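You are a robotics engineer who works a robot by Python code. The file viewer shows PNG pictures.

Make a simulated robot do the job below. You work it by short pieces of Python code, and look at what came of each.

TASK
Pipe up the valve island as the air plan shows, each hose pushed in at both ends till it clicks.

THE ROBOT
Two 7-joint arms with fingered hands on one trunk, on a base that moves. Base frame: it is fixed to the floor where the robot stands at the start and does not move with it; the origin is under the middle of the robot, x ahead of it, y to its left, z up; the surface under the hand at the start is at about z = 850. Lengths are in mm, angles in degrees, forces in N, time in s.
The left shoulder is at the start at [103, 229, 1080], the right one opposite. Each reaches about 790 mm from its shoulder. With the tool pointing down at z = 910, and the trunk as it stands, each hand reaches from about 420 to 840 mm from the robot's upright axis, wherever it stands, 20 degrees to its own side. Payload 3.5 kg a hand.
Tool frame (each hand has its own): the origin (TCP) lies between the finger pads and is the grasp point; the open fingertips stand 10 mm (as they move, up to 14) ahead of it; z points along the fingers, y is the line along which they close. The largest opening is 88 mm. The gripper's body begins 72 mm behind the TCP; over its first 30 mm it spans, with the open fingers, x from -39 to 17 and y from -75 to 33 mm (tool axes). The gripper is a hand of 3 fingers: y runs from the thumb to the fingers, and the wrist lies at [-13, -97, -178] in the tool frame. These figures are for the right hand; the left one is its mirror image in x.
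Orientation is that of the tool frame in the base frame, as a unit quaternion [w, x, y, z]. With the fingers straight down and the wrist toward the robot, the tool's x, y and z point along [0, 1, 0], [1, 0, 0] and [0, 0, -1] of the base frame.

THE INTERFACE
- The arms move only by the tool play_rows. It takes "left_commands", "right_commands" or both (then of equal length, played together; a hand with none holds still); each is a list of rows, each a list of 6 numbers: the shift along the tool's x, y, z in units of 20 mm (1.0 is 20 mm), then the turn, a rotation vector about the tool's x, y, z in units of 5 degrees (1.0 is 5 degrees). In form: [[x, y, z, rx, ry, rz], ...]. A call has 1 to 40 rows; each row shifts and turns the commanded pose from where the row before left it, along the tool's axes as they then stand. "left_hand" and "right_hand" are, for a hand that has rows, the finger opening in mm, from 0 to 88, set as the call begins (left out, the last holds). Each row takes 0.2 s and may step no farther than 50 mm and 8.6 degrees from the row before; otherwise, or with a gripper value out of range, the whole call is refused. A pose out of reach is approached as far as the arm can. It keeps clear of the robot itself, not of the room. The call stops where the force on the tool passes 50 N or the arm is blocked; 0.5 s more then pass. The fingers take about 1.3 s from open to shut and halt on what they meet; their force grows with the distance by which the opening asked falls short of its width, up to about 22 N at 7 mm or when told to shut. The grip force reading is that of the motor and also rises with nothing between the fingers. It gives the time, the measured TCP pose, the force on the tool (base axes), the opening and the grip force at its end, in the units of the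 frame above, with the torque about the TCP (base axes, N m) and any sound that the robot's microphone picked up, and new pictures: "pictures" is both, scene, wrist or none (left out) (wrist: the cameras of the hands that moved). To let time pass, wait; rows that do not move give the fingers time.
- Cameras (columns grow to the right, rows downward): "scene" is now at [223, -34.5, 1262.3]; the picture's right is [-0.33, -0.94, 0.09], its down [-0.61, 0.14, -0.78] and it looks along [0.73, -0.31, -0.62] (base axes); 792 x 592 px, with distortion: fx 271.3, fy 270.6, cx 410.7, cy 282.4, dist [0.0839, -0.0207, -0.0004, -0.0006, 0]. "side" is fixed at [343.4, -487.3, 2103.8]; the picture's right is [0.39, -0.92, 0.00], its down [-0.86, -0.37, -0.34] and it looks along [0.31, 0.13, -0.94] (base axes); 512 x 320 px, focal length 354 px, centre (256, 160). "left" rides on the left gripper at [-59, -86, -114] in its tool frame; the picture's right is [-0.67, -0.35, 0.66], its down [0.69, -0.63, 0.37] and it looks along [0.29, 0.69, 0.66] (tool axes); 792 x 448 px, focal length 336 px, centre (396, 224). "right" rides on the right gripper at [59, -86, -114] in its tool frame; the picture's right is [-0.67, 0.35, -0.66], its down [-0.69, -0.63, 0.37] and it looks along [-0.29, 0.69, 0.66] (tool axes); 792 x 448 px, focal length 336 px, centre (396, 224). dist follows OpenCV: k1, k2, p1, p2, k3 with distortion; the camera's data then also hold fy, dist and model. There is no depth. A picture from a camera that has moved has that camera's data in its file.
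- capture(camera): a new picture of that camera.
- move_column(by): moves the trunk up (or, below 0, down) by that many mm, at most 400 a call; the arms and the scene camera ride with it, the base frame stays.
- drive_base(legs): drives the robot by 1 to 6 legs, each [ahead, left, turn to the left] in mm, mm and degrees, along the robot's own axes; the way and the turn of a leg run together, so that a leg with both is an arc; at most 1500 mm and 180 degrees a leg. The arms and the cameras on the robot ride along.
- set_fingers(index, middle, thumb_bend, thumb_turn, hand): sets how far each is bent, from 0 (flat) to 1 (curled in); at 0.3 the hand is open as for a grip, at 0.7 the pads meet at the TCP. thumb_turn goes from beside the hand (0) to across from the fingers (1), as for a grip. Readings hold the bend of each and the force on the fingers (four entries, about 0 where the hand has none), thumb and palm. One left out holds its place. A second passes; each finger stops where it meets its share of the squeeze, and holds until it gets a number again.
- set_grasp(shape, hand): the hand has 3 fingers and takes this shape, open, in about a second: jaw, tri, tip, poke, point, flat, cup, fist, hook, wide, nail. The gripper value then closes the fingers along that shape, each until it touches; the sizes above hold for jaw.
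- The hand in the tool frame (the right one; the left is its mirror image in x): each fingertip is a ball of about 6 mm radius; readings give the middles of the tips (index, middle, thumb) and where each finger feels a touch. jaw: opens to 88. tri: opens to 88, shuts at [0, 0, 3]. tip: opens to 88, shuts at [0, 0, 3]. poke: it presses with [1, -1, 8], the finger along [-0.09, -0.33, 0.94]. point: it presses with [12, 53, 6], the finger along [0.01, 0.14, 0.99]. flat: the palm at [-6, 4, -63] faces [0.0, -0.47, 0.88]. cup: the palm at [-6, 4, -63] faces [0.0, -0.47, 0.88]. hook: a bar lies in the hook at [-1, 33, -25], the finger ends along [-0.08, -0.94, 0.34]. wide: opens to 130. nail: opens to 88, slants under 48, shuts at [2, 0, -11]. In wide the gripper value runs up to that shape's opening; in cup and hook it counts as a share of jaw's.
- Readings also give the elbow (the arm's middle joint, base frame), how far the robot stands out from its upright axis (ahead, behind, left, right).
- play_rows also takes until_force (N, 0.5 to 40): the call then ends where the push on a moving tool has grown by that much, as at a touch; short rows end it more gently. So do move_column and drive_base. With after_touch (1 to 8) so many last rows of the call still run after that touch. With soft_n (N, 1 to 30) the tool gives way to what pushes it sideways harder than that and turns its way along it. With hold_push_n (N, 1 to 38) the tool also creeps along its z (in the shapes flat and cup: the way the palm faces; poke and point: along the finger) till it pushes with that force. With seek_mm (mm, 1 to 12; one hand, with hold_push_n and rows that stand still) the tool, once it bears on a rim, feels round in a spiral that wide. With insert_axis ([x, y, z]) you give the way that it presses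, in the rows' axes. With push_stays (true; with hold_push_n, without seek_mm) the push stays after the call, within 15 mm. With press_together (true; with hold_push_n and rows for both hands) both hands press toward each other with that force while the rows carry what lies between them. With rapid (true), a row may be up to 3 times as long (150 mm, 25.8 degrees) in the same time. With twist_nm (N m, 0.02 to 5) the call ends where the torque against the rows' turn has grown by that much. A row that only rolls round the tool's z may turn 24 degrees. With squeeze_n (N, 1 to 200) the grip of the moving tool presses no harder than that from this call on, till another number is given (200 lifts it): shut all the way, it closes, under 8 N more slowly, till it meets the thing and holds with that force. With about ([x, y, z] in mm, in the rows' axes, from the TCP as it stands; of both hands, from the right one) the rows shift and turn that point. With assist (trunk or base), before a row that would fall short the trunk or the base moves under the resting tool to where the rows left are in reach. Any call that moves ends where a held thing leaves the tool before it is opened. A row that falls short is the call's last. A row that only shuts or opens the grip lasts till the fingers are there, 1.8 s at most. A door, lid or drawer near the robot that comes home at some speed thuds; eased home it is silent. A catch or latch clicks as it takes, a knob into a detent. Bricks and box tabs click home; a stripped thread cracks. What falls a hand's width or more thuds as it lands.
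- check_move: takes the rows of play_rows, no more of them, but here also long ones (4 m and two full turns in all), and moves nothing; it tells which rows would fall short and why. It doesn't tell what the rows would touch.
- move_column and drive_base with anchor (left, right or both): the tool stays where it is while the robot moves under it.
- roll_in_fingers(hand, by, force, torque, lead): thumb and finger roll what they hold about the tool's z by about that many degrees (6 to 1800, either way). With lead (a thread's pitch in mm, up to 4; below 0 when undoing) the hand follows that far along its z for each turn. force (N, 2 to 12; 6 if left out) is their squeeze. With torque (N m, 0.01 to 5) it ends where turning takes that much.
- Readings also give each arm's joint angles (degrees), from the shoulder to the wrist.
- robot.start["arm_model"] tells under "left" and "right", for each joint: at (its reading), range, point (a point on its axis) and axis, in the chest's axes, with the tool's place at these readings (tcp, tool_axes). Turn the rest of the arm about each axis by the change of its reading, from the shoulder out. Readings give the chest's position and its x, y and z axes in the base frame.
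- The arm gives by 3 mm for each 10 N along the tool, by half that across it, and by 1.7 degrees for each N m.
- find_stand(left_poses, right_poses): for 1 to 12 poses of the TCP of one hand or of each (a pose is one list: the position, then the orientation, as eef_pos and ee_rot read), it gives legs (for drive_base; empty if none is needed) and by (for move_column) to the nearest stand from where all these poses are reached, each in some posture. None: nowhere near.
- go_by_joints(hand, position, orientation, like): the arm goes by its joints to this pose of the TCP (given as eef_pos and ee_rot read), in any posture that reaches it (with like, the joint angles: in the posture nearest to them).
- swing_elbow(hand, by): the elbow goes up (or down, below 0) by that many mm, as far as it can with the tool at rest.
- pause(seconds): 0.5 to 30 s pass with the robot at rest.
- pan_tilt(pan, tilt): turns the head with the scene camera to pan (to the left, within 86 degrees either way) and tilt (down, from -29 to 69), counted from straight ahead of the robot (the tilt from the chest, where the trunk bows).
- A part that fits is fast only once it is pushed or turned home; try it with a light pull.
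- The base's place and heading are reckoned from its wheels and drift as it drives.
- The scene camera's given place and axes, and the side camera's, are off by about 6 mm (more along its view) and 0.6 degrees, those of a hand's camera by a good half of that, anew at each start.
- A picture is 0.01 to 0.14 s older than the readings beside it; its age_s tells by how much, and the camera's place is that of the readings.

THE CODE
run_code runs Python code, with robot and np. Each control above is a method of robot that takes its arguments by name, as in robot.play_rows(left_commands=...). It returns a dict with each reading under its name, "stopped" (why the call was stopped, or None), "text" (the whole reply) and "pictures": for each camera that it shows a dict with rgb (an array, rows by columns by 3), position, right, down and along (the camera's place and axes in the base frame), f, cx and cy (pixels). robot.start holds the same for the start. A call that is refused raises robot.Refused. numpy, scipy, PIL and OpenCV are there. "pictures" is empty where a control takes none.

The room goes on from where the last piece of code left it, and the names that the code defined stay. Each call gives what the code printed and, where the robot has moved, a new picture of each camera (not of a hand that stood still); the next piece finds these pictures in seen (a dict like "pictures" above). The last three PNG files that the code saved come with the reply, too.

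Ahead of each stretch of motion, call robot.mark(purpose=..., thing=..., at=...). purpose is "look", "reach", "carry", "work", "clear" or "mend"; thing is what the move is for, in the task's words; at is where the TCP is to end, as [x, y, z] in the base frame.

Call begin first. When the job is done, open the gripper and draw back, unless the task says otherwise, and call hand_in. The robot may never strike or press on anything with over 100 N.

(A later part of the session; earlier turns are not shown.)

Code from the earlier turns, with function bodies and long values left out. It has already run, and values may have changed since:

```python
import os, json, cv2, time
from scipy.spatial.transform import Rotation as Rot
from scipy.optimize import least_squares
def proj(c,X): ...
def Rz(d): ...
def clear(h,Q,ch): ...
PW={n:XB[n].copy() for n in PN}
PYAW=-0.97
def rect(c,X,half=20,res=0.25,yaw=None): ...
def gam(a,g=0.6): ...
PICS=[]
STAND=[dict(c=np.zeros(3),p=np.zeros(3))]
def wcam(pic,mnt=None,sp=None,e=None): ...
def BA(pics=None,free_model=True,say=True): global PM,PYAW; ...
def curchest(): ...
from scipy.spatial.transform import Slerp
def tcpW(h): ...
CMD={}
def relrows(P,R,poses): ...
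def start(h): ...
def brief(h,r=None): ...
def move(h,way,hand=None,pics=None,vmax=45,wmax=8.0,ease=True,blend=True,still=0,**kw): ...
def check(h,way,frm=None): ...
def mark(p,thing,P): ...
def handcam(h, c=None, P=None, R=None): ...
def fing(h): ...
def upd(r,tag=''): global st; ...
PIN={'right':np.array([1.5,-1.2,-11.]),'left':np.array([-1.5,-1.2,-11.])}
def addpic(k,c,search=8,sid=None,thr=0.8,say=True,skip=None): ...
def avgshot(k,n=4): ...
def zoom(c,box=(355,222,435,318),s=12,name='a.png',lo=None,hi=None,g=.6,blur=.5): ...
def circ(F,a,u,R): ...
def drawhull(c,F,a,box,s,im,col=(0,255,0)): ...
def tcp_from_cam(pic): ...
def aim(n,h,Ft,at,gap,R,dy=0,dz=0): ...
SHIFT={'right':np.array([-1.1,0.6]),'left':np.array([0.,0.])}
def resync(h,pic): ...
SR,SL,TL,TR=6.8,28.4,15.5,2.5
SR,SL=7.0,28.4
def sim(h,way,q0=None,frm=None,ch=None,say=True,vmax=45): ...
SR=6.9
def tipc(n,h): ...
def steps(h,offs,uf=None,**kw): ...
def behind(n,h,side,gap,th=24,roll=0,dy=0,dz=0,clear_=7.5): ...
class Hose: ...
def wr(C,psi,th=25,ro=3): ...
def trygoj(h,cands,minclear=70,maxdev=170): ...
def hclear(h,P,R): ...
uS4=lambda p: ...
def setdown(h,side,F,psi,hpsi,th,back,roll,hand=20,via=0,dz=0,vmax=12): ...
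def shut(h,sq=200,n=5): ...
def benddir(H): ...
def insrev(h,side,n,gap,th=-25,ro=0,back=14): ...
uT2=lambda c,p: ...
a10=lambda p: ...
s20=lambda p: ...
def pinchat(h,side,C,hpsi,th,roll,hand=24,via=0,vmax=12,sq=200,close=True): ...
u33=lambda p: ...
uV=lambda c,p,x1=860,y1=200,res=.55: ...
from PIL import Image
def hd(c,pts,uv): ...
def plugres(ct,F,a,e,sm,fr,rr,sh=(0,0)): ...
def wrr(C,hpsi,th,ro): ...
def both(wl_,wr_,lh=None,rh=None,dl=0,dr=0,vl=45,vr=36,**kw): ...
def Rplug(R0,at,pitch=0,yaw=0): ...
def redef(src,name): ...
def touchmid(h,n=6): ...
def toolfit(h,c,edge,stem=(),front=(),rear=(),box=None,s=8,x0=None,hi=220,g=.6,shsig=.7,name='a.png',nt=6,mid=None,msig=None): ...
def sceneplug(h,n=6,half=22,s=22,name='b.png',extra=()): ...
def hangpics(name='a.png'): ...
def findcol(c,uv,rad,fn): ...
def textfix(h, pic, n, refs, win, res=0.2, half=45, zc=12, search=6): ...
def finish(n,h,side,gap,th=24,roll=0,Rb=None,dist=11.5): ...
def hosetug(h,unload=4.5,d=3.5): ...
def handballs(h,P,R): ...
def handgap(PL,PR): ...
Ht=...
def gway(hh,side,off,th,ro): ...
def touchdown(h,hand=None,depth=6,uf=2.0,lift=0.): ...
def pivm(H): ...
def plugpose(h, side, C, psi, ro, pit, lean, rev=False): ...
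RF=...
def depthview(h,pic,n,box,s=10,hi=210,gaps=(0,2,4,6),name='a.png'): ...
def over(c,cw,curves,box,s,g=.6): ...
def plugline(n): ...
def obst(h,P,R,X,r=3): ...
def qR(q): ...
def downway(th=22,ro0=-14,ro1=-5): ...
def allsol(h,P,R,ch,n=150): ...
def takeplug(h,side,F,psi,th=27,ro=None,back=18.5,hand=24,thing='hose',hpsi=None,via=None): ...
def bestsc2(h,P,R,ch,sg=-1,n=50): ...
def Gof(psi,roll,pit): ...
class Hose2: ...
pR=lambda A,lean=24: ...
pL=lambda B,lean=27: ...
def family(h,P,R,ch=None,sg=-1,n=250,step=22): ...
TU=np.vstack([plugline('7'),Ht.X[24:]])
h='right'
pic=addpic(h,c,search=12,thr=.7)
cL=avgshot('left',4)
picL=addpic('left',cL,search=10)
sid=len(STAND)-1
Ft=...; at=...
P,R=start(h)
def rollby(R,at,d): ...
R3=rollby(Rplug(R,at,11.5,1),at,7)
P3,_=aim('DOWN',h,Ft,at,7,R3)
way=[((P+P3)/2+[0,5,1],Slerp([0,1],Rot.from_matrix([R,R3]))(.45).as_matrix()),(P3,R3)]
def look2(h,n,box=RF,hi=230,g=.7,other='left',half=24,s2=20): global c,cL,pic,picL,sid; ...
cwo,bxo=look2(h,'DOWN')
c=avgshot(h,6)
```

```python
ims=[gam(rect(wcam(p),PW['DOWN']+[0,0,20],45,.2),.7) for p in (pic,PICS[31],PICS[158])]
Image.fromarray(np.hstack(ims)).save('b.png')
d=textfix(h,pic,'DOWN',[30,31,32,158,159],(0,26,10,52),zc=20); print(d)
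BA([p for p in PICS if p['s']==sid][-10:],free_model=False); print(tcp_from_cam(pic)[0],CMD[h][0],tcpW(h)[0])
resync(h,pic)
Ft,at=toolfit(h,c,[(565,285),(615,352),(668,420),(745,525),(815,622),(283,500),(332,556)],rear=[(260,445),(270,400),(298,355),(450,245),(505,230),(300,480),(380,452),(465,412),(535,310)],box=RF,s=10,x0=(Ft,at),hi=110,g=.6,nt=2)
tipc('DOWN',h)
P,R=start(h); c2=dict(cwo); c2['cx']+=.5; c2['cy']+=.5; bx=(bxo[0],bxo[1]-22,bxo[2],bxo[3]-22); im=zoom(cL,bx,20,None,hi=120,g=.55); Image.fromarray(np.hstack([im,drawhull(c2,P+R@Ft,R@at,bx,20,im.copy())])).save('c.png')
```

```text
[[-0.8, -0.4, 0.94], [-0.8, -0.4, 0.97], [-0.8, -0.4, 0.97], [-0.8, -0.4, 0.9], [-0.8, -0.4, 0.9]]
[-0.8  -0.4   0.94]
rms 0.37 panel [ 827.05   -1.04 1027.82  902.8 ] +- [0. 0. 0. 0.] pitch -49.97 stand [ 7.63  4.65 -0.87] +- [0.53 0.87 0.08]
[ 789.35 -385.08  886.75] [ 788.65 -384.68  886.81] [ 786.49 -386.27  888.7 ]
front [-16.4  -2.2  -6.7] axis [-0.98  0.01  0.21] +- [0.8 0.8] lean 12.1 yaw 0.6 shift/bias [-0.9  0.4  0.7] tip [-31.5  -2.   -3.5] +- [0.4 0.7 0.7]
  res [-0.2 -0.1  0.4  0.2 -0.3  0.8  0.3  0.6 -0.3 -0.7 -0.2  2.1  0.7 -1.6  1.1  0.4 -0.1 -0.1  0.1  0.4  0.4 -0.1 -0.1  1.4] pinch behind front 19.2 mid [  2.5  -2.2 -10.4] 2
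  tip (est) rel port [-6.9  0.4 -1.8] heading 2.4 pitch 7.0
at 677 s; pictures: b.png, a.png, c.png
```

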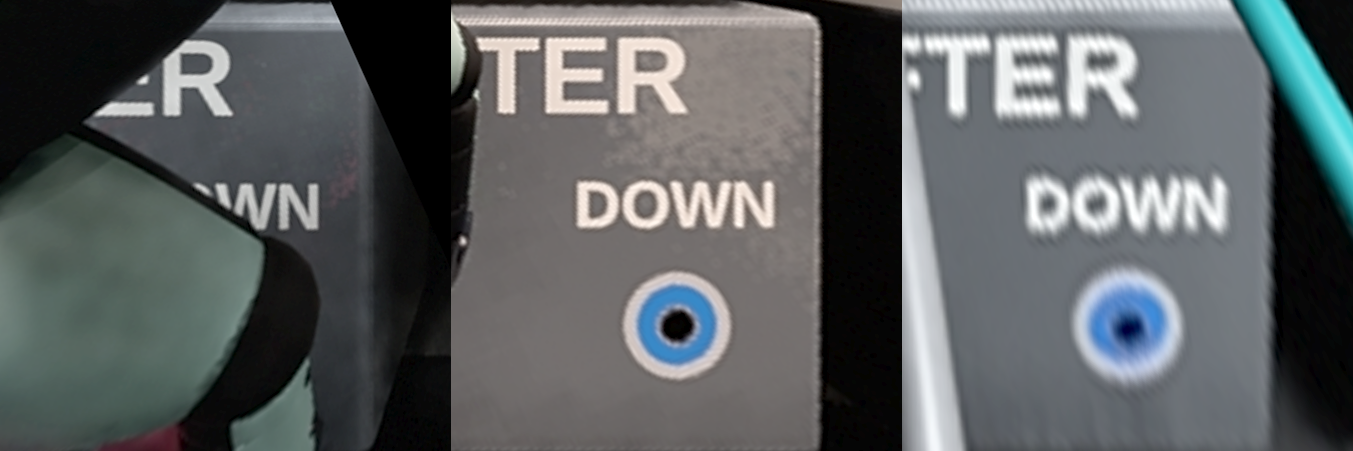

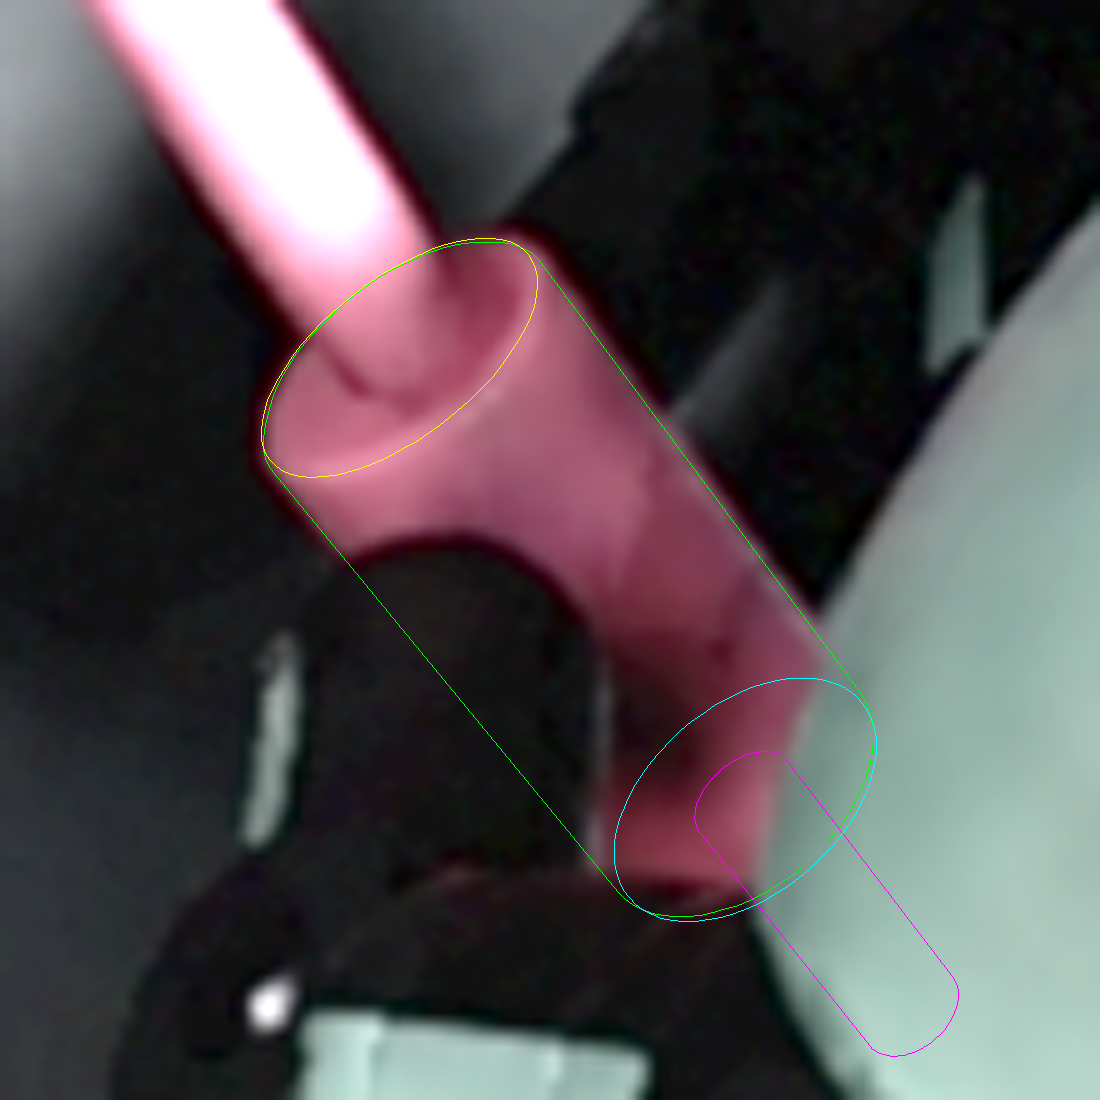

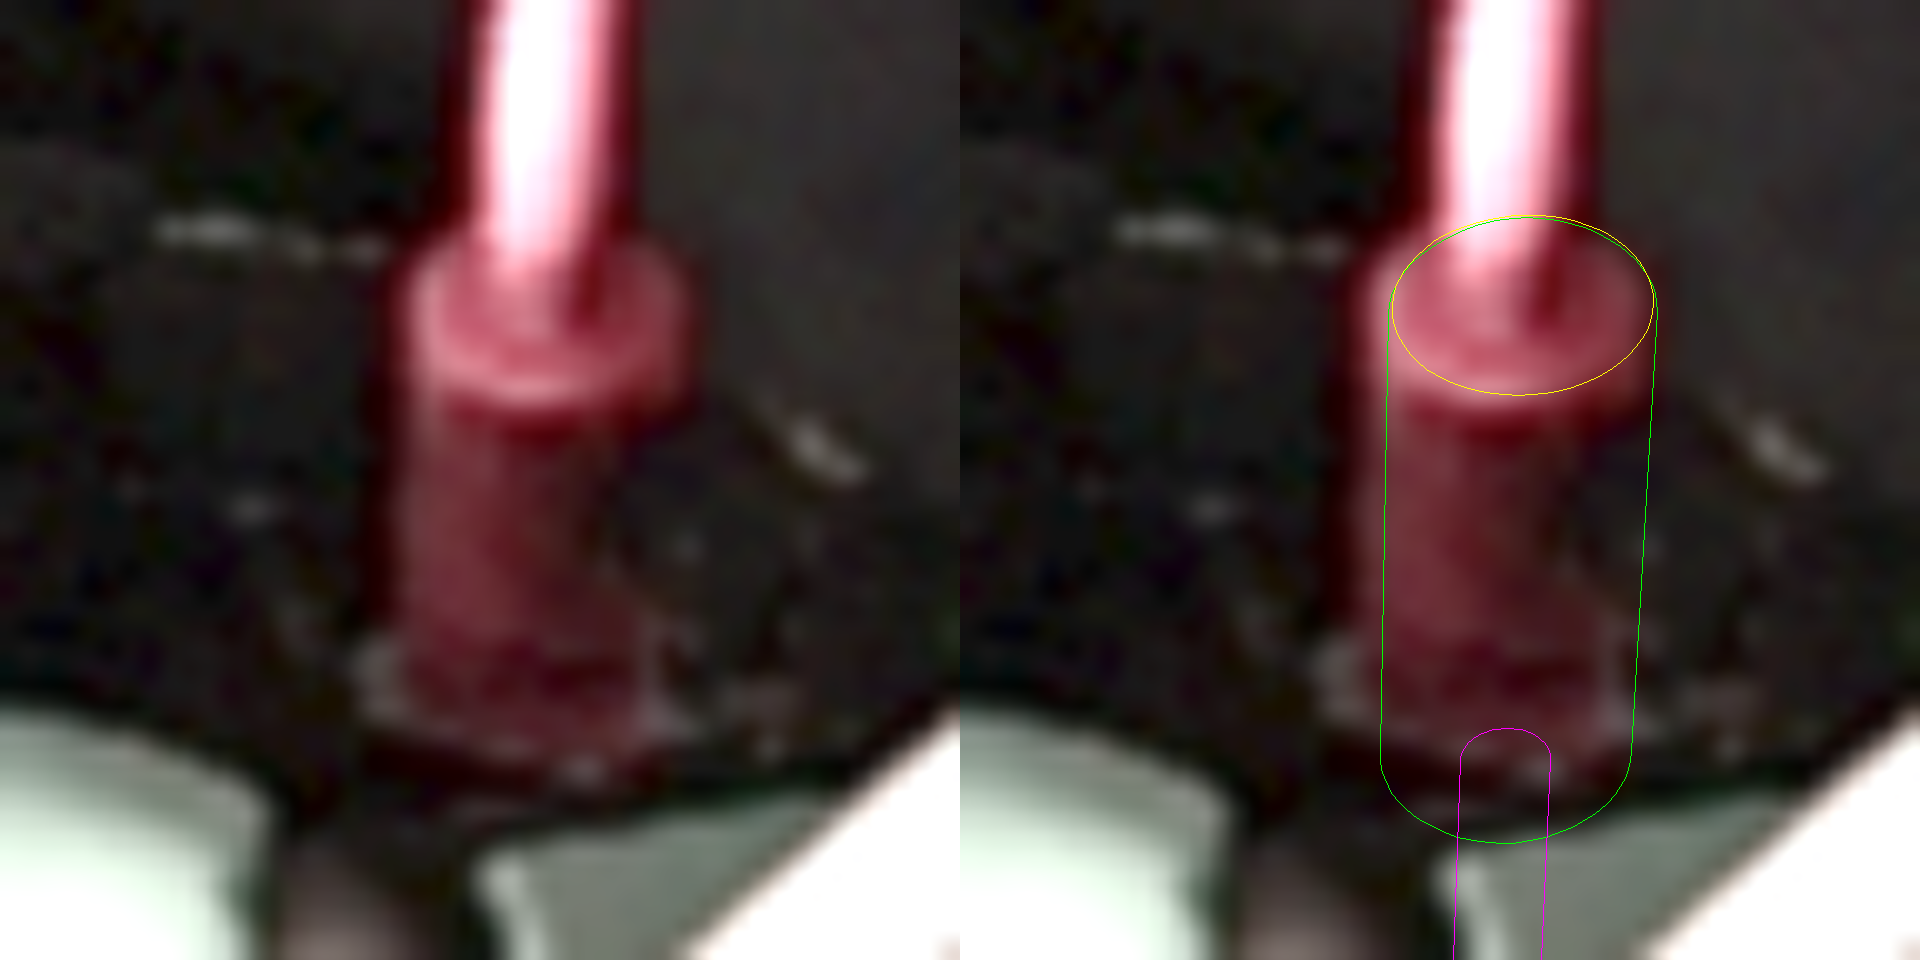

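```python
P,R=start(h); mark('work','pink hose',P+[22,0,4])
r=steps(h,[(2,.1,.7),(4,.1,1.),(6,.1,1.),(8,.1,1.),(10,.1,1.2),(12,.1,1.8),(14,.1,2.6)],uf=4); print(r['stopped'])
cwo,bxo=look2(h,'DOWN',hi=110,g=.6)
def sideview(n,cw_,cimg,gaps=(0,4,8,12,16),hi=120,name='b.png',half=26,s=18):
    c2=dict(cw_); ax_=Rz(PYAW)@[1,0,0]; u=proj(c2,PW[n]-ax_*25)[0]; bx=(int(u[0]-half),int(u[1]-half),int(u[0]+half),int(u[1]+half)); im=zoom(cimg,bx,s,None,hi=hi,g=.55); im2=im.copy()
    for g_,col in zip(gaps,[(255,0,0),(255,255,0),(0,255,0),(0,255,255),(0,0,255)]):
        cv2.polylines(im2,[((proj(c2,circ(PW[n]-ax_*(g_+SL),ax_,0,SR-.2))+.5-bx[:2])*s).astype(np.int32)],True,col,1)
    Image.fromarray(np.hstack([im,im2])).save(name)
sideview('DOWN',cwo,cL)
```

```text
right t=678.7 P=[ 797.  -385.3  889.6] F=[-1.3  0.2  0.4] M=[ 0.04  0.02 -0.03] w=6.9 g=15.2 q=[ 74  51 -79  45 142 -66 -84] el=[ 470. -452. 1159.] err=[-5.6  0.  -0.2] 0.2deg
  STOPPED: stopped in row 7 (right hand): the force on the tool changed by as much as was asked; the commanded pose now lies on the row's line, as far along as the tool got
   left_touch : [[-3.0, 5.0, -11.0], None, [-0.7, -8.6, -12.0]]
   right_touch : [[3.9, 4.4, -10.2], None, [1.9, -9.4, -12.3]]
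   right joints allow a turn about the tool's z of : [40.0, -20.0]
   stopped in row 7 (right hand) : the force on the tool changed by as much as was asked; the commanded pose now lies on the row's line, as far along as the tool got
  tips [[3.4, 7.4, -10.9], [-8.0, -1.9, -49.0], [2.2, -13.0, -11.9]] ff [14.3, 0.0, 0.1, 0.0, 14.8, 0.0] touch [[3.9, 4.4, -10.2], None, [1.9, -9.4, -12.3]]
stopped in row 7 (right hand): the force on the tool changed by as much as was asked; the commanded pose now lies on the row's line, as far along as the tool got
right 3 ports; offset [ 0.   1.9 -1.3] spread [0.  0.4 0.2] ncc 0.75 {'OUT': ([1.9, -1.5], 0.75, 1.0), 'SUCK': ([2.0, -1.3], 0.89, 1.0), 'BLOW': ([1.6, -1.1], 0.89, 1.0)}
left 8 ports; offset [0.  0.1 0.2] spread [0.  0.3 0.1] ncc 0.93 
rms 0.38 panel [ 827.05   -1.04 1027.82  902.8 ] +- [0. 0. 0. 0.] pitch -49.97 stand [ 7.63  4.66 -0.87] +- [0.44 0.74 0.07]
  tip (est) rel port [ 3.  -0.1 -0.4] heading 2.3 pitch 7.0
at 680 s; pictures: scene, right, side, a.png, b.png
```

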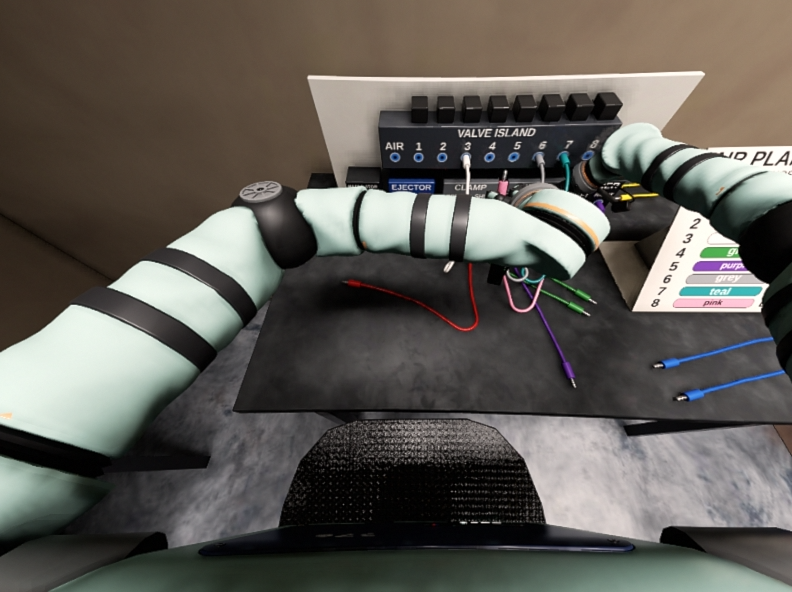

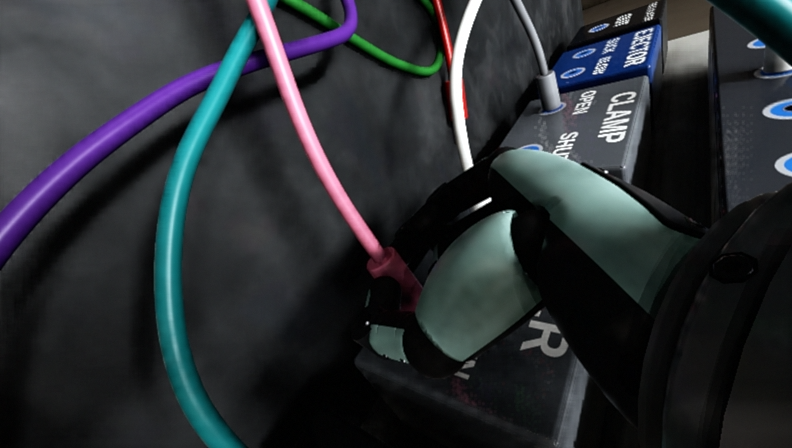

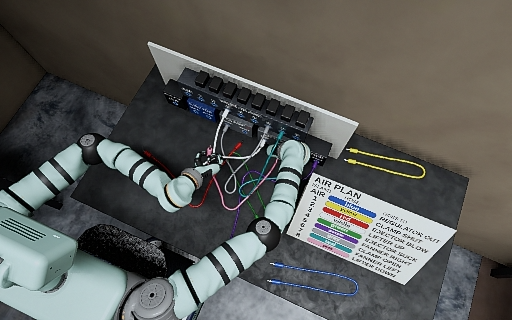

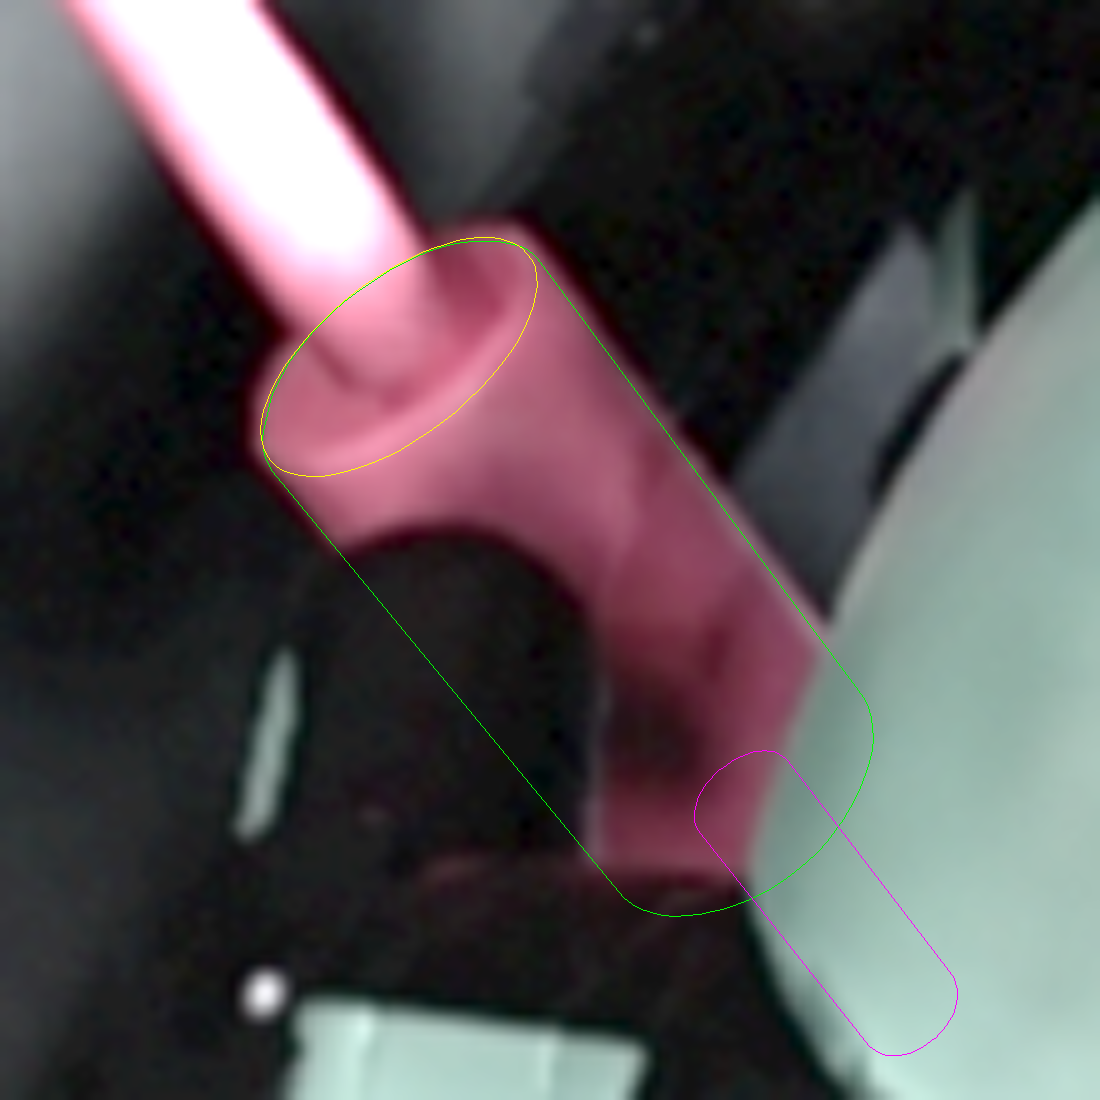

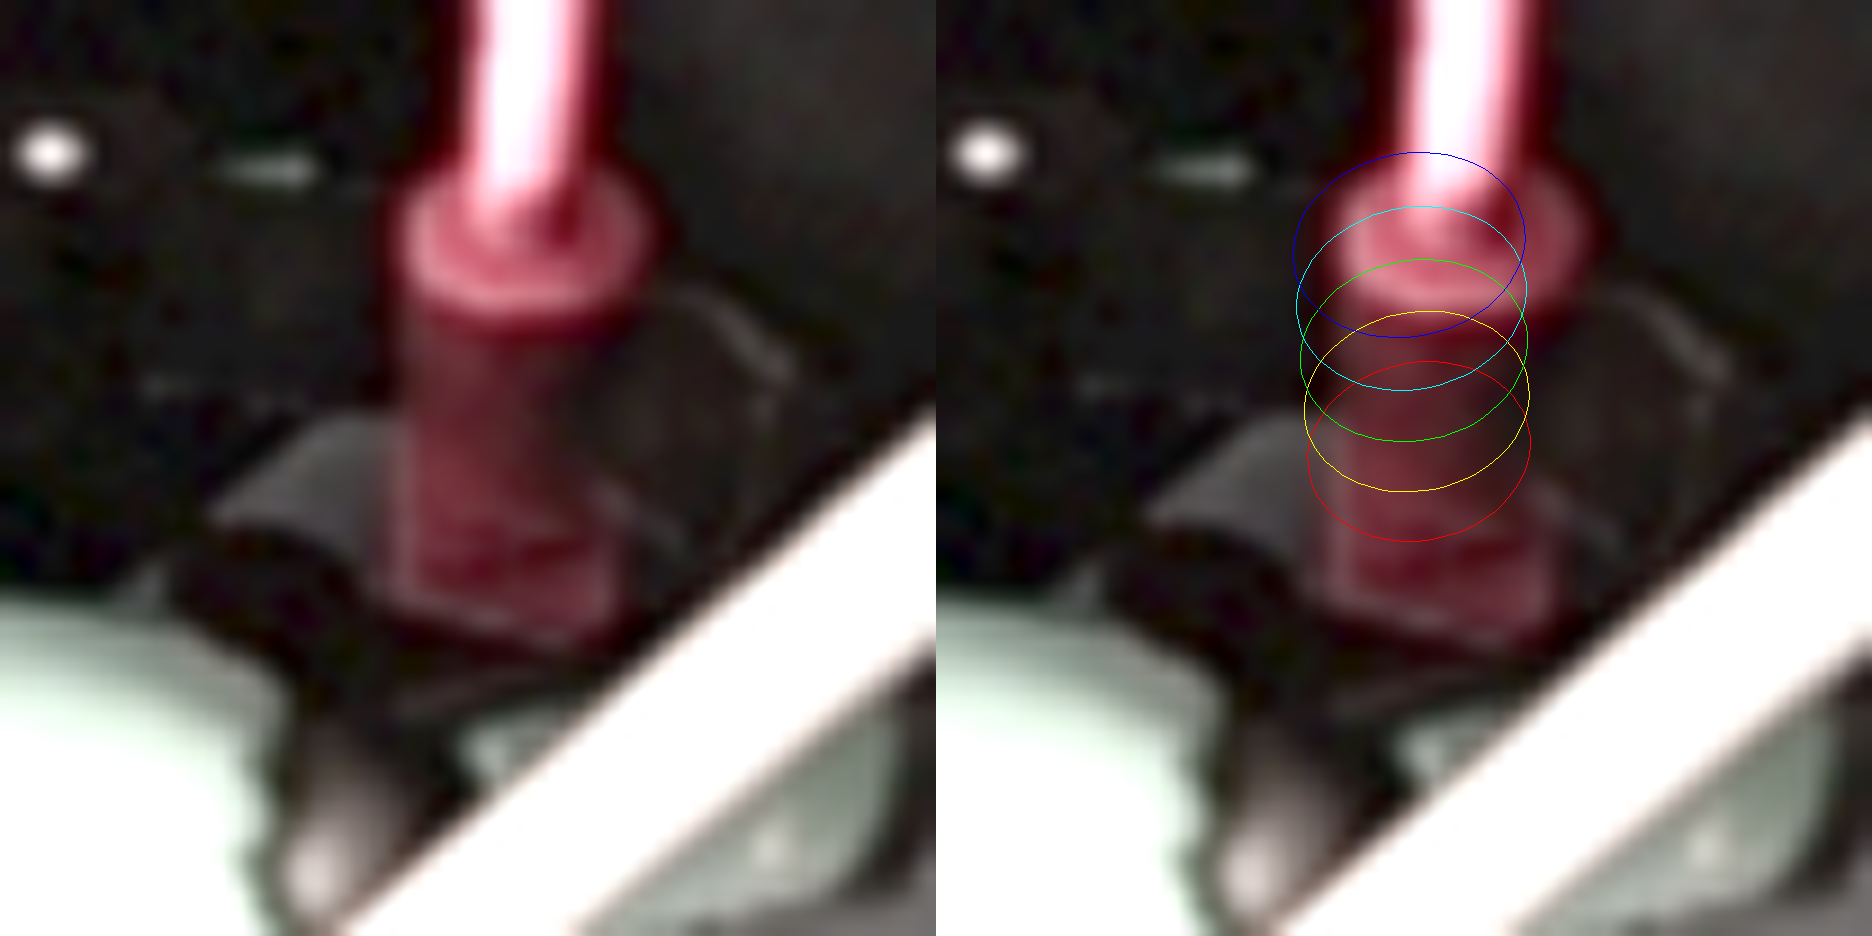

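```python
d=textfix(h,pic,'DOWN',[30,31,32,158,159],(0,26,10,52),zc=20); print(d)
BA([p for p in PICS if p['s']==sid][-10:],free_model=False); print(tcp_from_cam(pic)[0],start(h)[0],tcpW(h)[0])
def worldfit(views,F0,a0,n,extra=None):
    # views: (cw, box, s, edge pts, rear pts, shift0, shift sigma)
    u=np.cross(a0,[0,0,1.]); u/=np.linalg.norm(u); v=np.cross(u,a0)
    def ax(x): a=a0+np.radians(x[3])*u+np.radians(x[4])*v; return a/np.linalg.norm(a)
    def f(x):
        r=[x[3:5]/20,(x[:3]-F0)/5]
        for i,(cw_,bx,s_,e,rr,sh0,sg) in enumerate(views):
            cv_=lambda p: np.array(p,float).reshape(-1,2)/s_+bx[:2]; y=x[5+3*i:8+3*i]
            q=plugres(cw_,x[:3],ax(x),cv_(e),np.zeros((0,2)),np.zeros((0,2)),cv_(rr),y[:2]); q[:len(e)]-=y[2]/.4; r+= [q,(y[:2]-sh0)/sg,[y[2]/.5]]
        return np.concatenate(r)
    o=least_squares(f,np.r_[F0,0,0,np.concatenate([np.r_[V[5],0] for V in views])]); x=o.x; a=ax(x); C=np.linalg.inv(o.jac.T@o.jac)
    J=np.zeros((3,len(x))); J[:,:3]=np.eye(3); J[:,3]=TL*np.radians(1)*u; J[:,4]=TL*np.radians(1)*v
    print('tip rel',(Rz(-PYAW)@(x[:3]+TL*a-PW[n])).round(1),'+-',np.sqrt(np.diag(J@C@J.T)).round(1),'heading %.1f pitch %.1f'%(np.degrees(np.arctan2(a[1],a[0]))-PYAW,np.degrees(np.arcsin(a[2]))),x[5:].round(1)); print(o.fun.round(1)); return x[:3],a
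ax_=Rz(PYAW)@[1,0,0]; u=proj(cwo,PW['DOWN']-ax_*25)[0]; bxL=(int(u[0]-26),int(u[1]-26),int(u[0]+26),int(u[1]+26))
P,R=tcp_from_cam(pic)
Fw,aw=worldfit([(wcam(pic),RF,10,[(560,272),(615,350),(672,428),(750,525),(826,622),(275,490),(330,550)],[(250,425),(262,372),(295,335),(445,230),(505,218),(300,468),(380,442),(460,390),(525,295)],SHIFT['right'],.8),
 (wcam(picL),bxL,18,[(398,320),(394,430),(390,560),(646,290),(618,580)],[(397,235),(415,185),(625,180),(657,235),(630,290),(530,312),(440,295)],(-.5,-.5),.4)],P+R@Ft,R@at,'DOWN')
c2=dict(wcam(picL)); c2['cx']+=.5; c2['cy']+=.5; Image.fromarray(drawhull(c2,Fw,aw,bxL,18,zoom(cL,bxL,18,None,hi=120,g=.55))).save('b.png')
```

```text
[[0.6, -0.2, 0.78], [0.4, -0.2, 0.88], [0.4, -0.2, 0.87], [0.4, -0.2, 0.87], [0.4, -0.2, 0.88]]
[ 0.4  -0.2   0.87]
rms 0.38 panel [ 827.05   -1.04 1027.82  902.8 ] +- [0. 0. 0. 0.] pitch -49.97 stand [ 7.66  4.67 -0.86] +- [0.44 0.72 0.07]
[ 799.5  -385.54  888.  ] [ 798.55 -385.85  888.5 ] [ 797.07 -385.23  889.6 ]
tip rel [ 2.8 -0.1  0.5] +- [0.4 0.5 0.6] heading 2.3 pitch 7.9 [-0.2  0.6  0.6 -0.6 -0.9  0.3]
[ 0.   0.  -0.2 -0.1  0.3  0.4 -0.4 -0.8  0.1  0.6  1.   0.   0.4  0.9 -0.4 -0.   2.1  0.6  0.   0.7  0.3  0.8  0.2  1.2  0.1  0.2  0.2  0.5 -0.6  1.4  1.4
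  0.9  2.1  2.1  0.2  0.8 -0.2 -1.   0.5]
at 680 s; pictures: b.png
```

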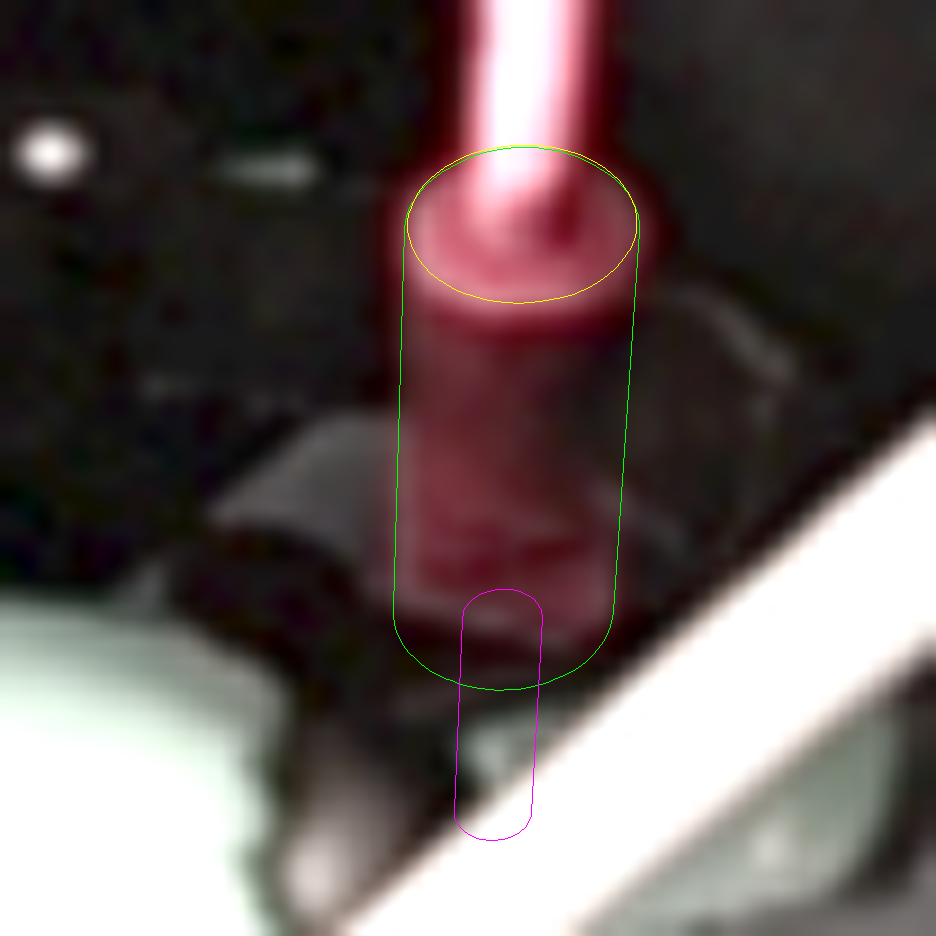

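```python
r=steps(h,[(1,.5,1.5),(2,1,3),(3.5,1.3,4.3),(5.5,1.3,4.7),(7.5,1.3,4.7),(9.5,1.3,4.7)],uf=9); print(r['stopped'])
cwo,bxo=look2(h,'DOWN',hi=110,g=.6); sideview('DOWN',cwo,cL); print(hclear(h,*tcp_from_cam(pic)))
```

```text
right t=684.0 P=[ 805.5 -387.   893.2] F=[-9.   1.3 -2.6] M=[ 0.   -0.01  0.02] w=6.9 g=22.5 q=[ 74  48 -74  39 139 -70 -84] el=[ 478. -438. 1151.] err=[-2.5 -2.2  0. ] 0.5deg
   left_touch : [[-3.0, 4.7, -10.9], None, [-0.7, -8.1, -11.4]]
   right_touch : [[1.2, 4.9, -8.7], None, [2.2, -7.8, -12.1]]
   right joints allow a turn about the tool's z of : [40.0, -10.0]
  tips [[3.7, 8.0, -10.0], [-8.0, -2.4, -49.9], [3.4, -12.0, -12.4]] ff [23.7, 0.1, 0.0, 0.1, 21.0, 0.1] touch [[1.2, 4.9, -8.7], None, [2.2, -7.8, -12.1]]
None
right 5 ports; offset [-0.  -0.1 -1.1] spread [0.  0.2 0.3] ncc 0.74 
left 8 ports; offset [0.  0.3 0.4] spread [0.  0.8 0.6] ncc 0.94 
rms 0.37 panel [ 827.05   -1.04 1027.82  902.8 ] +- [0. 0. 0. 0.] pitch -49.97 stand [ 7.43  4.66 -0.87] +- [0.38 0.62 0.06]
  tip (est) rel port [11.5  0.1  3.4] heading 2.5 pitch 6.9
[71. 70.  9. 23. 16. 19. 16. 16.]
at 685 s; pictures: scene, right, side, a.png, b.png
```

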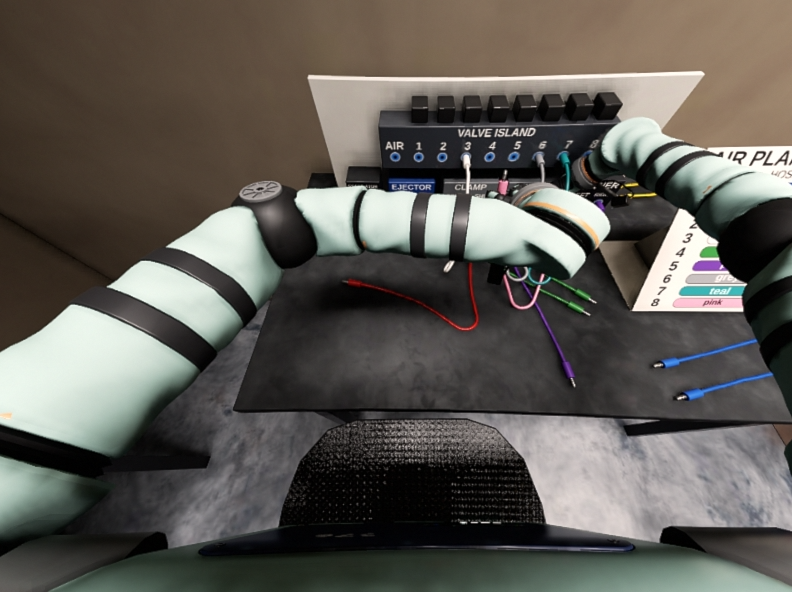

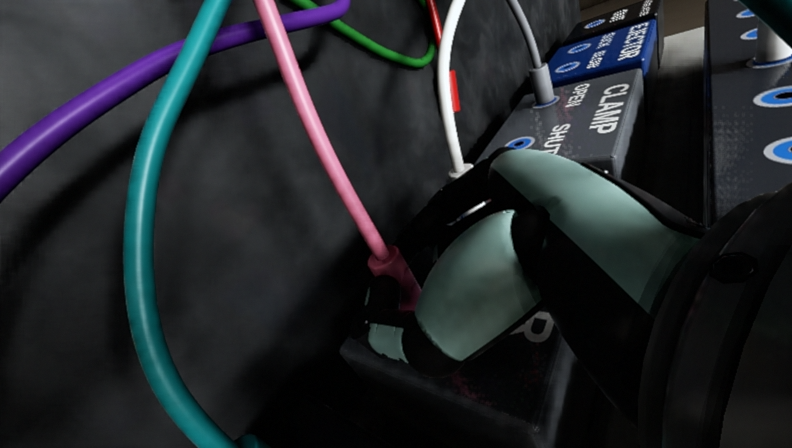

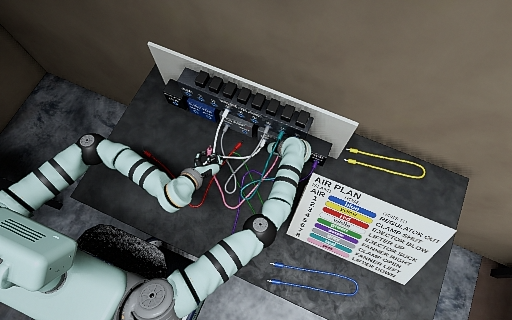

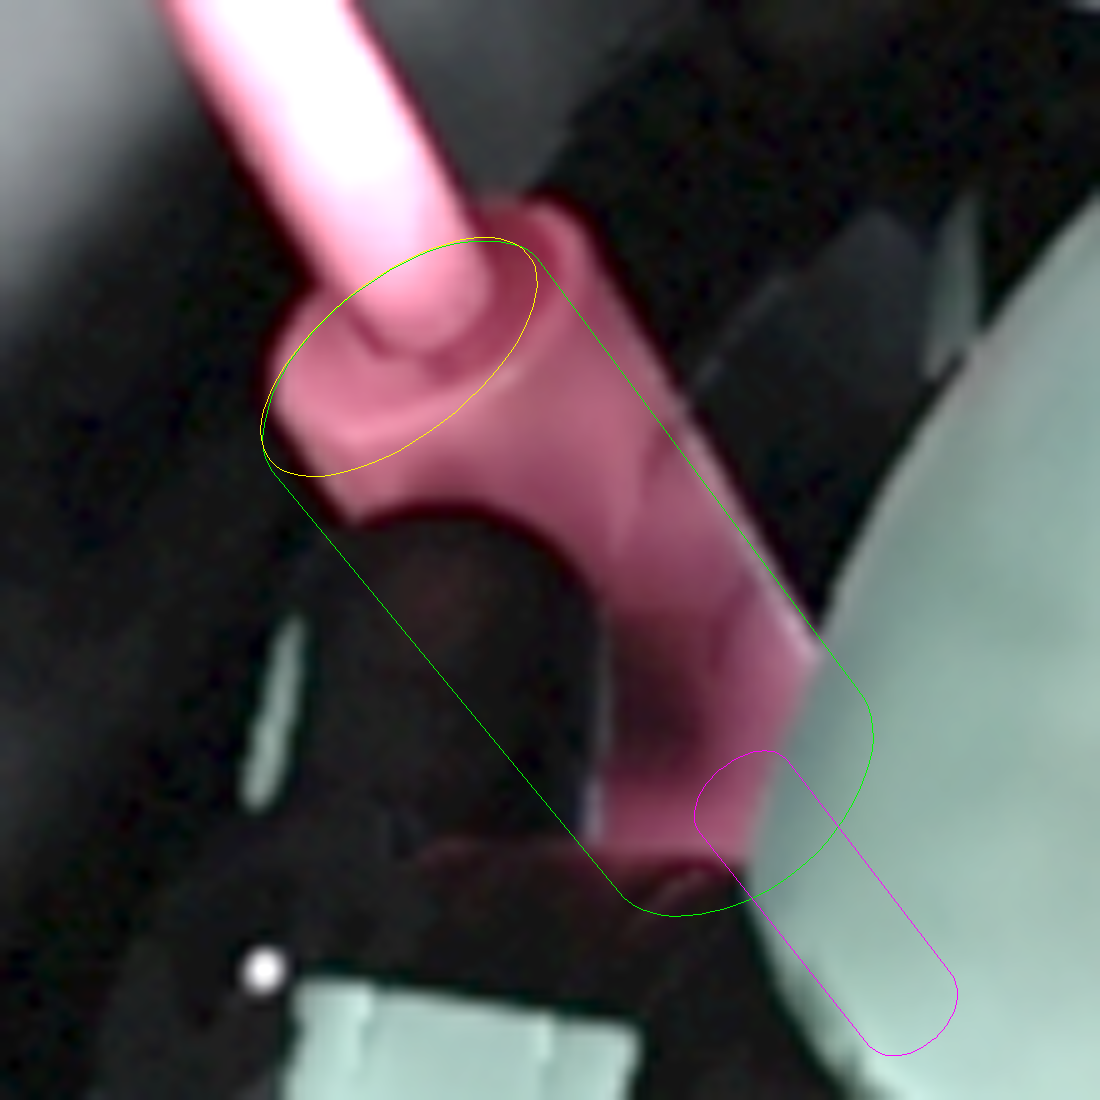

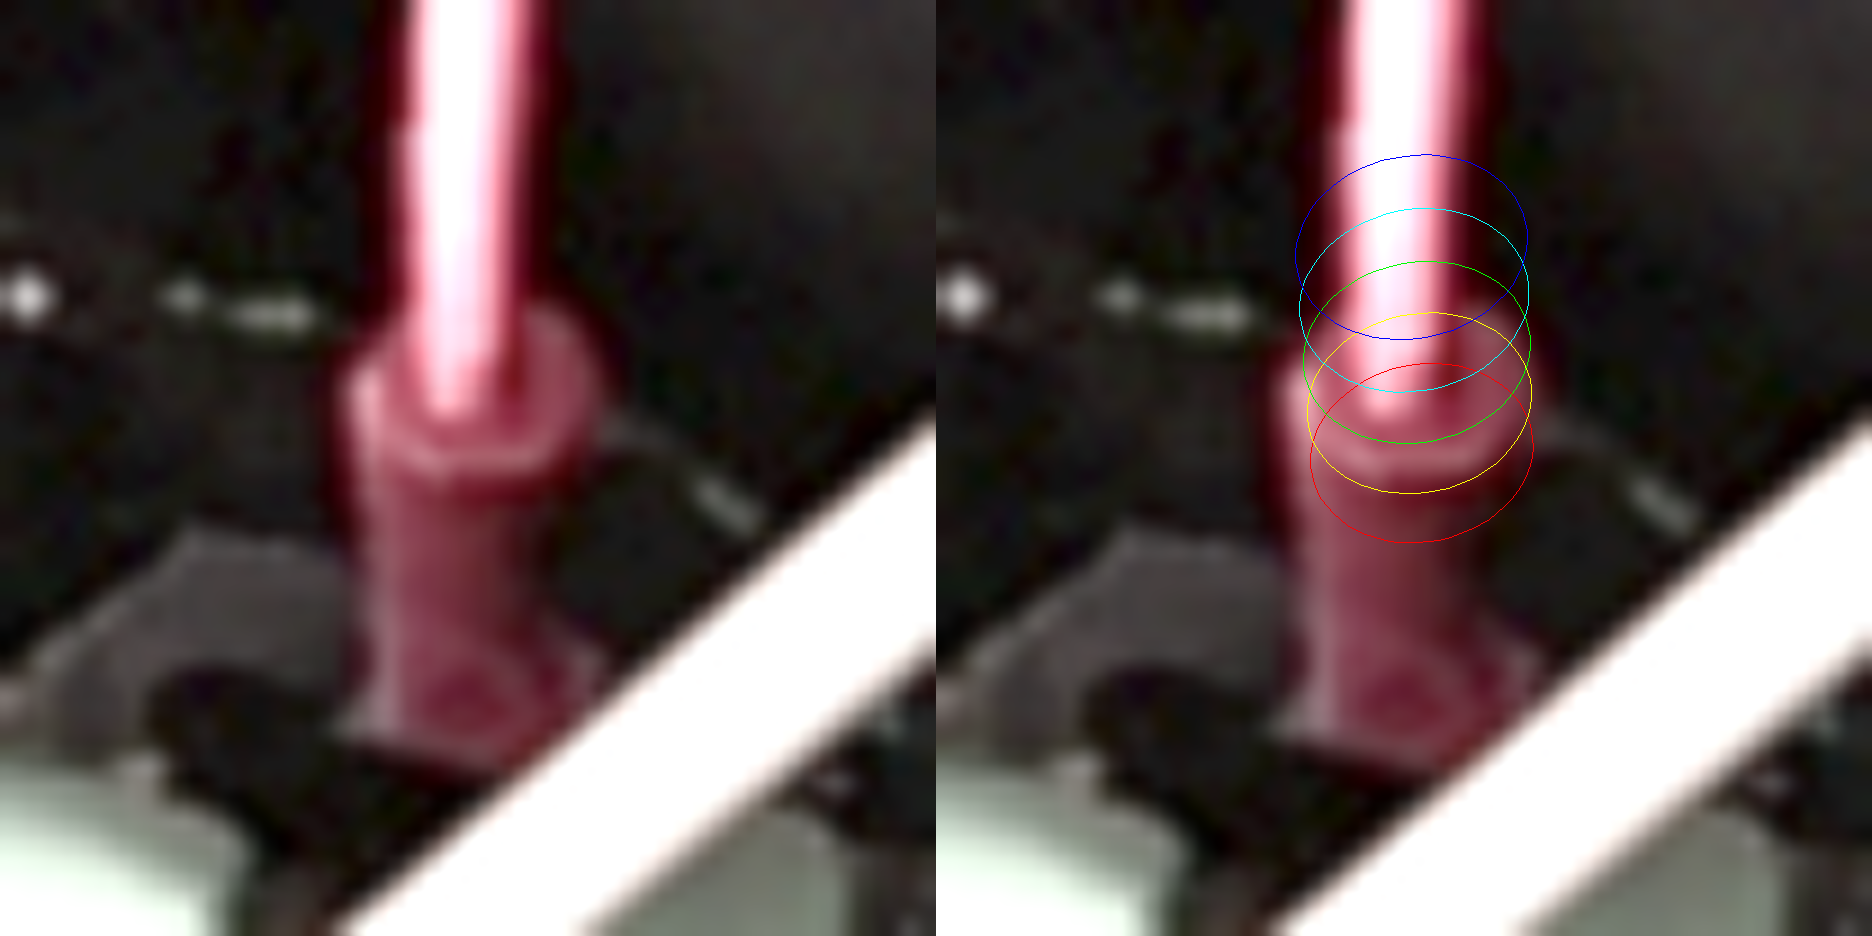

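```python
def pushlean(h,offs,leans,uf):
    P,R=start(h); Rp=Rz(PYAW); C=P+R@PIN[h]; sg=1 if h=='right' else -1; poses=[]
    for o,l in zip(offs,leans):
        Rn=R@Rot.from_euler('y',-sg*l,degrees=True).as_matrix(); poses.append((C+Rp@np.array(o,float)-Rn@PIN[h],Rn))
    assert leans[-1]<=0 or poses[-1][1][0,2]>R[0,2]
    r=upd(robot.play_rows(**{h+'_commands':relrows(P,R,poses)},until_force=uf)); CMD[h]=poses[-1]; brief(h,r); fing(h)
    if r['stopped']: CMD.pop(h)
    return r
r=pushlean(h,[(2.5,0,-.3),(5,0,-.6),(7.5,0,-.6),(10,0,-.6),(12,0,-.6)],[1,2,3,4,4],14)
cwo,bxo=look2(h,'DOWN',hi=110,g=.6); sideview('DOWN',cwo,cL); print(hclear(h,*tcp_from_cam(pic)))
```

```text
right t=687.5 P=[ 813.7 -385.7  891.8] F=[-21.6   1.6  -3. ] M=[-0.02 -0.09  0.05] w=7.8 g=22.5 q=[ 72  48 -73  39 138 -67 -88] el=[ 474. -436. 1147.] err=[-6.1  0.3 -0.4] 0.2deg
   left_touch : [[-2.2, 4.6, -11.2], None, [-1.7, -8.8, -11.6]]
   right_touch : [[0.7, 4.8, -8.2], None, [3.4, -8.5, -11.6]]
   right joints allow a turn about the tool's z of : [40.0, -10.0]
   heard : snap
  tips [[3.7, 8.0, -10.0], [-8.0, -2.4, -49.9], [4.3, -11.9, -12.9]] ff [26.3, 0.1, 0.0, 0.0, 22.7, 0.0] touch [[0.7, 4.8, -8.2], None, [3.4, -8.5, -11.6]]
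right 5 ports; offset [ 0.   1.7 -0.2] spread [0.  1.2 0.3] ncc 0.85 
left 8 ports; offset [0.  0.2 0.4] spread [0.  0.5 0.4] ncc 0.93 
rms 0.38 panel [ 827.05   -1.04 1027.82  902.8 ] +- [0. 0. 0. 0.] pitch -49.97 stand [ 7.31  4.67 -0.88] +- [0.36 0.58 0.05]
  tip (est) rel port [20.   0.7  4.8] heading 3.4 pitch 10.8
[74. 68.  8. 19. 12. 13. 10. 19.]
at 689 s; pictures: scene, right, side, a.png, b.png
```

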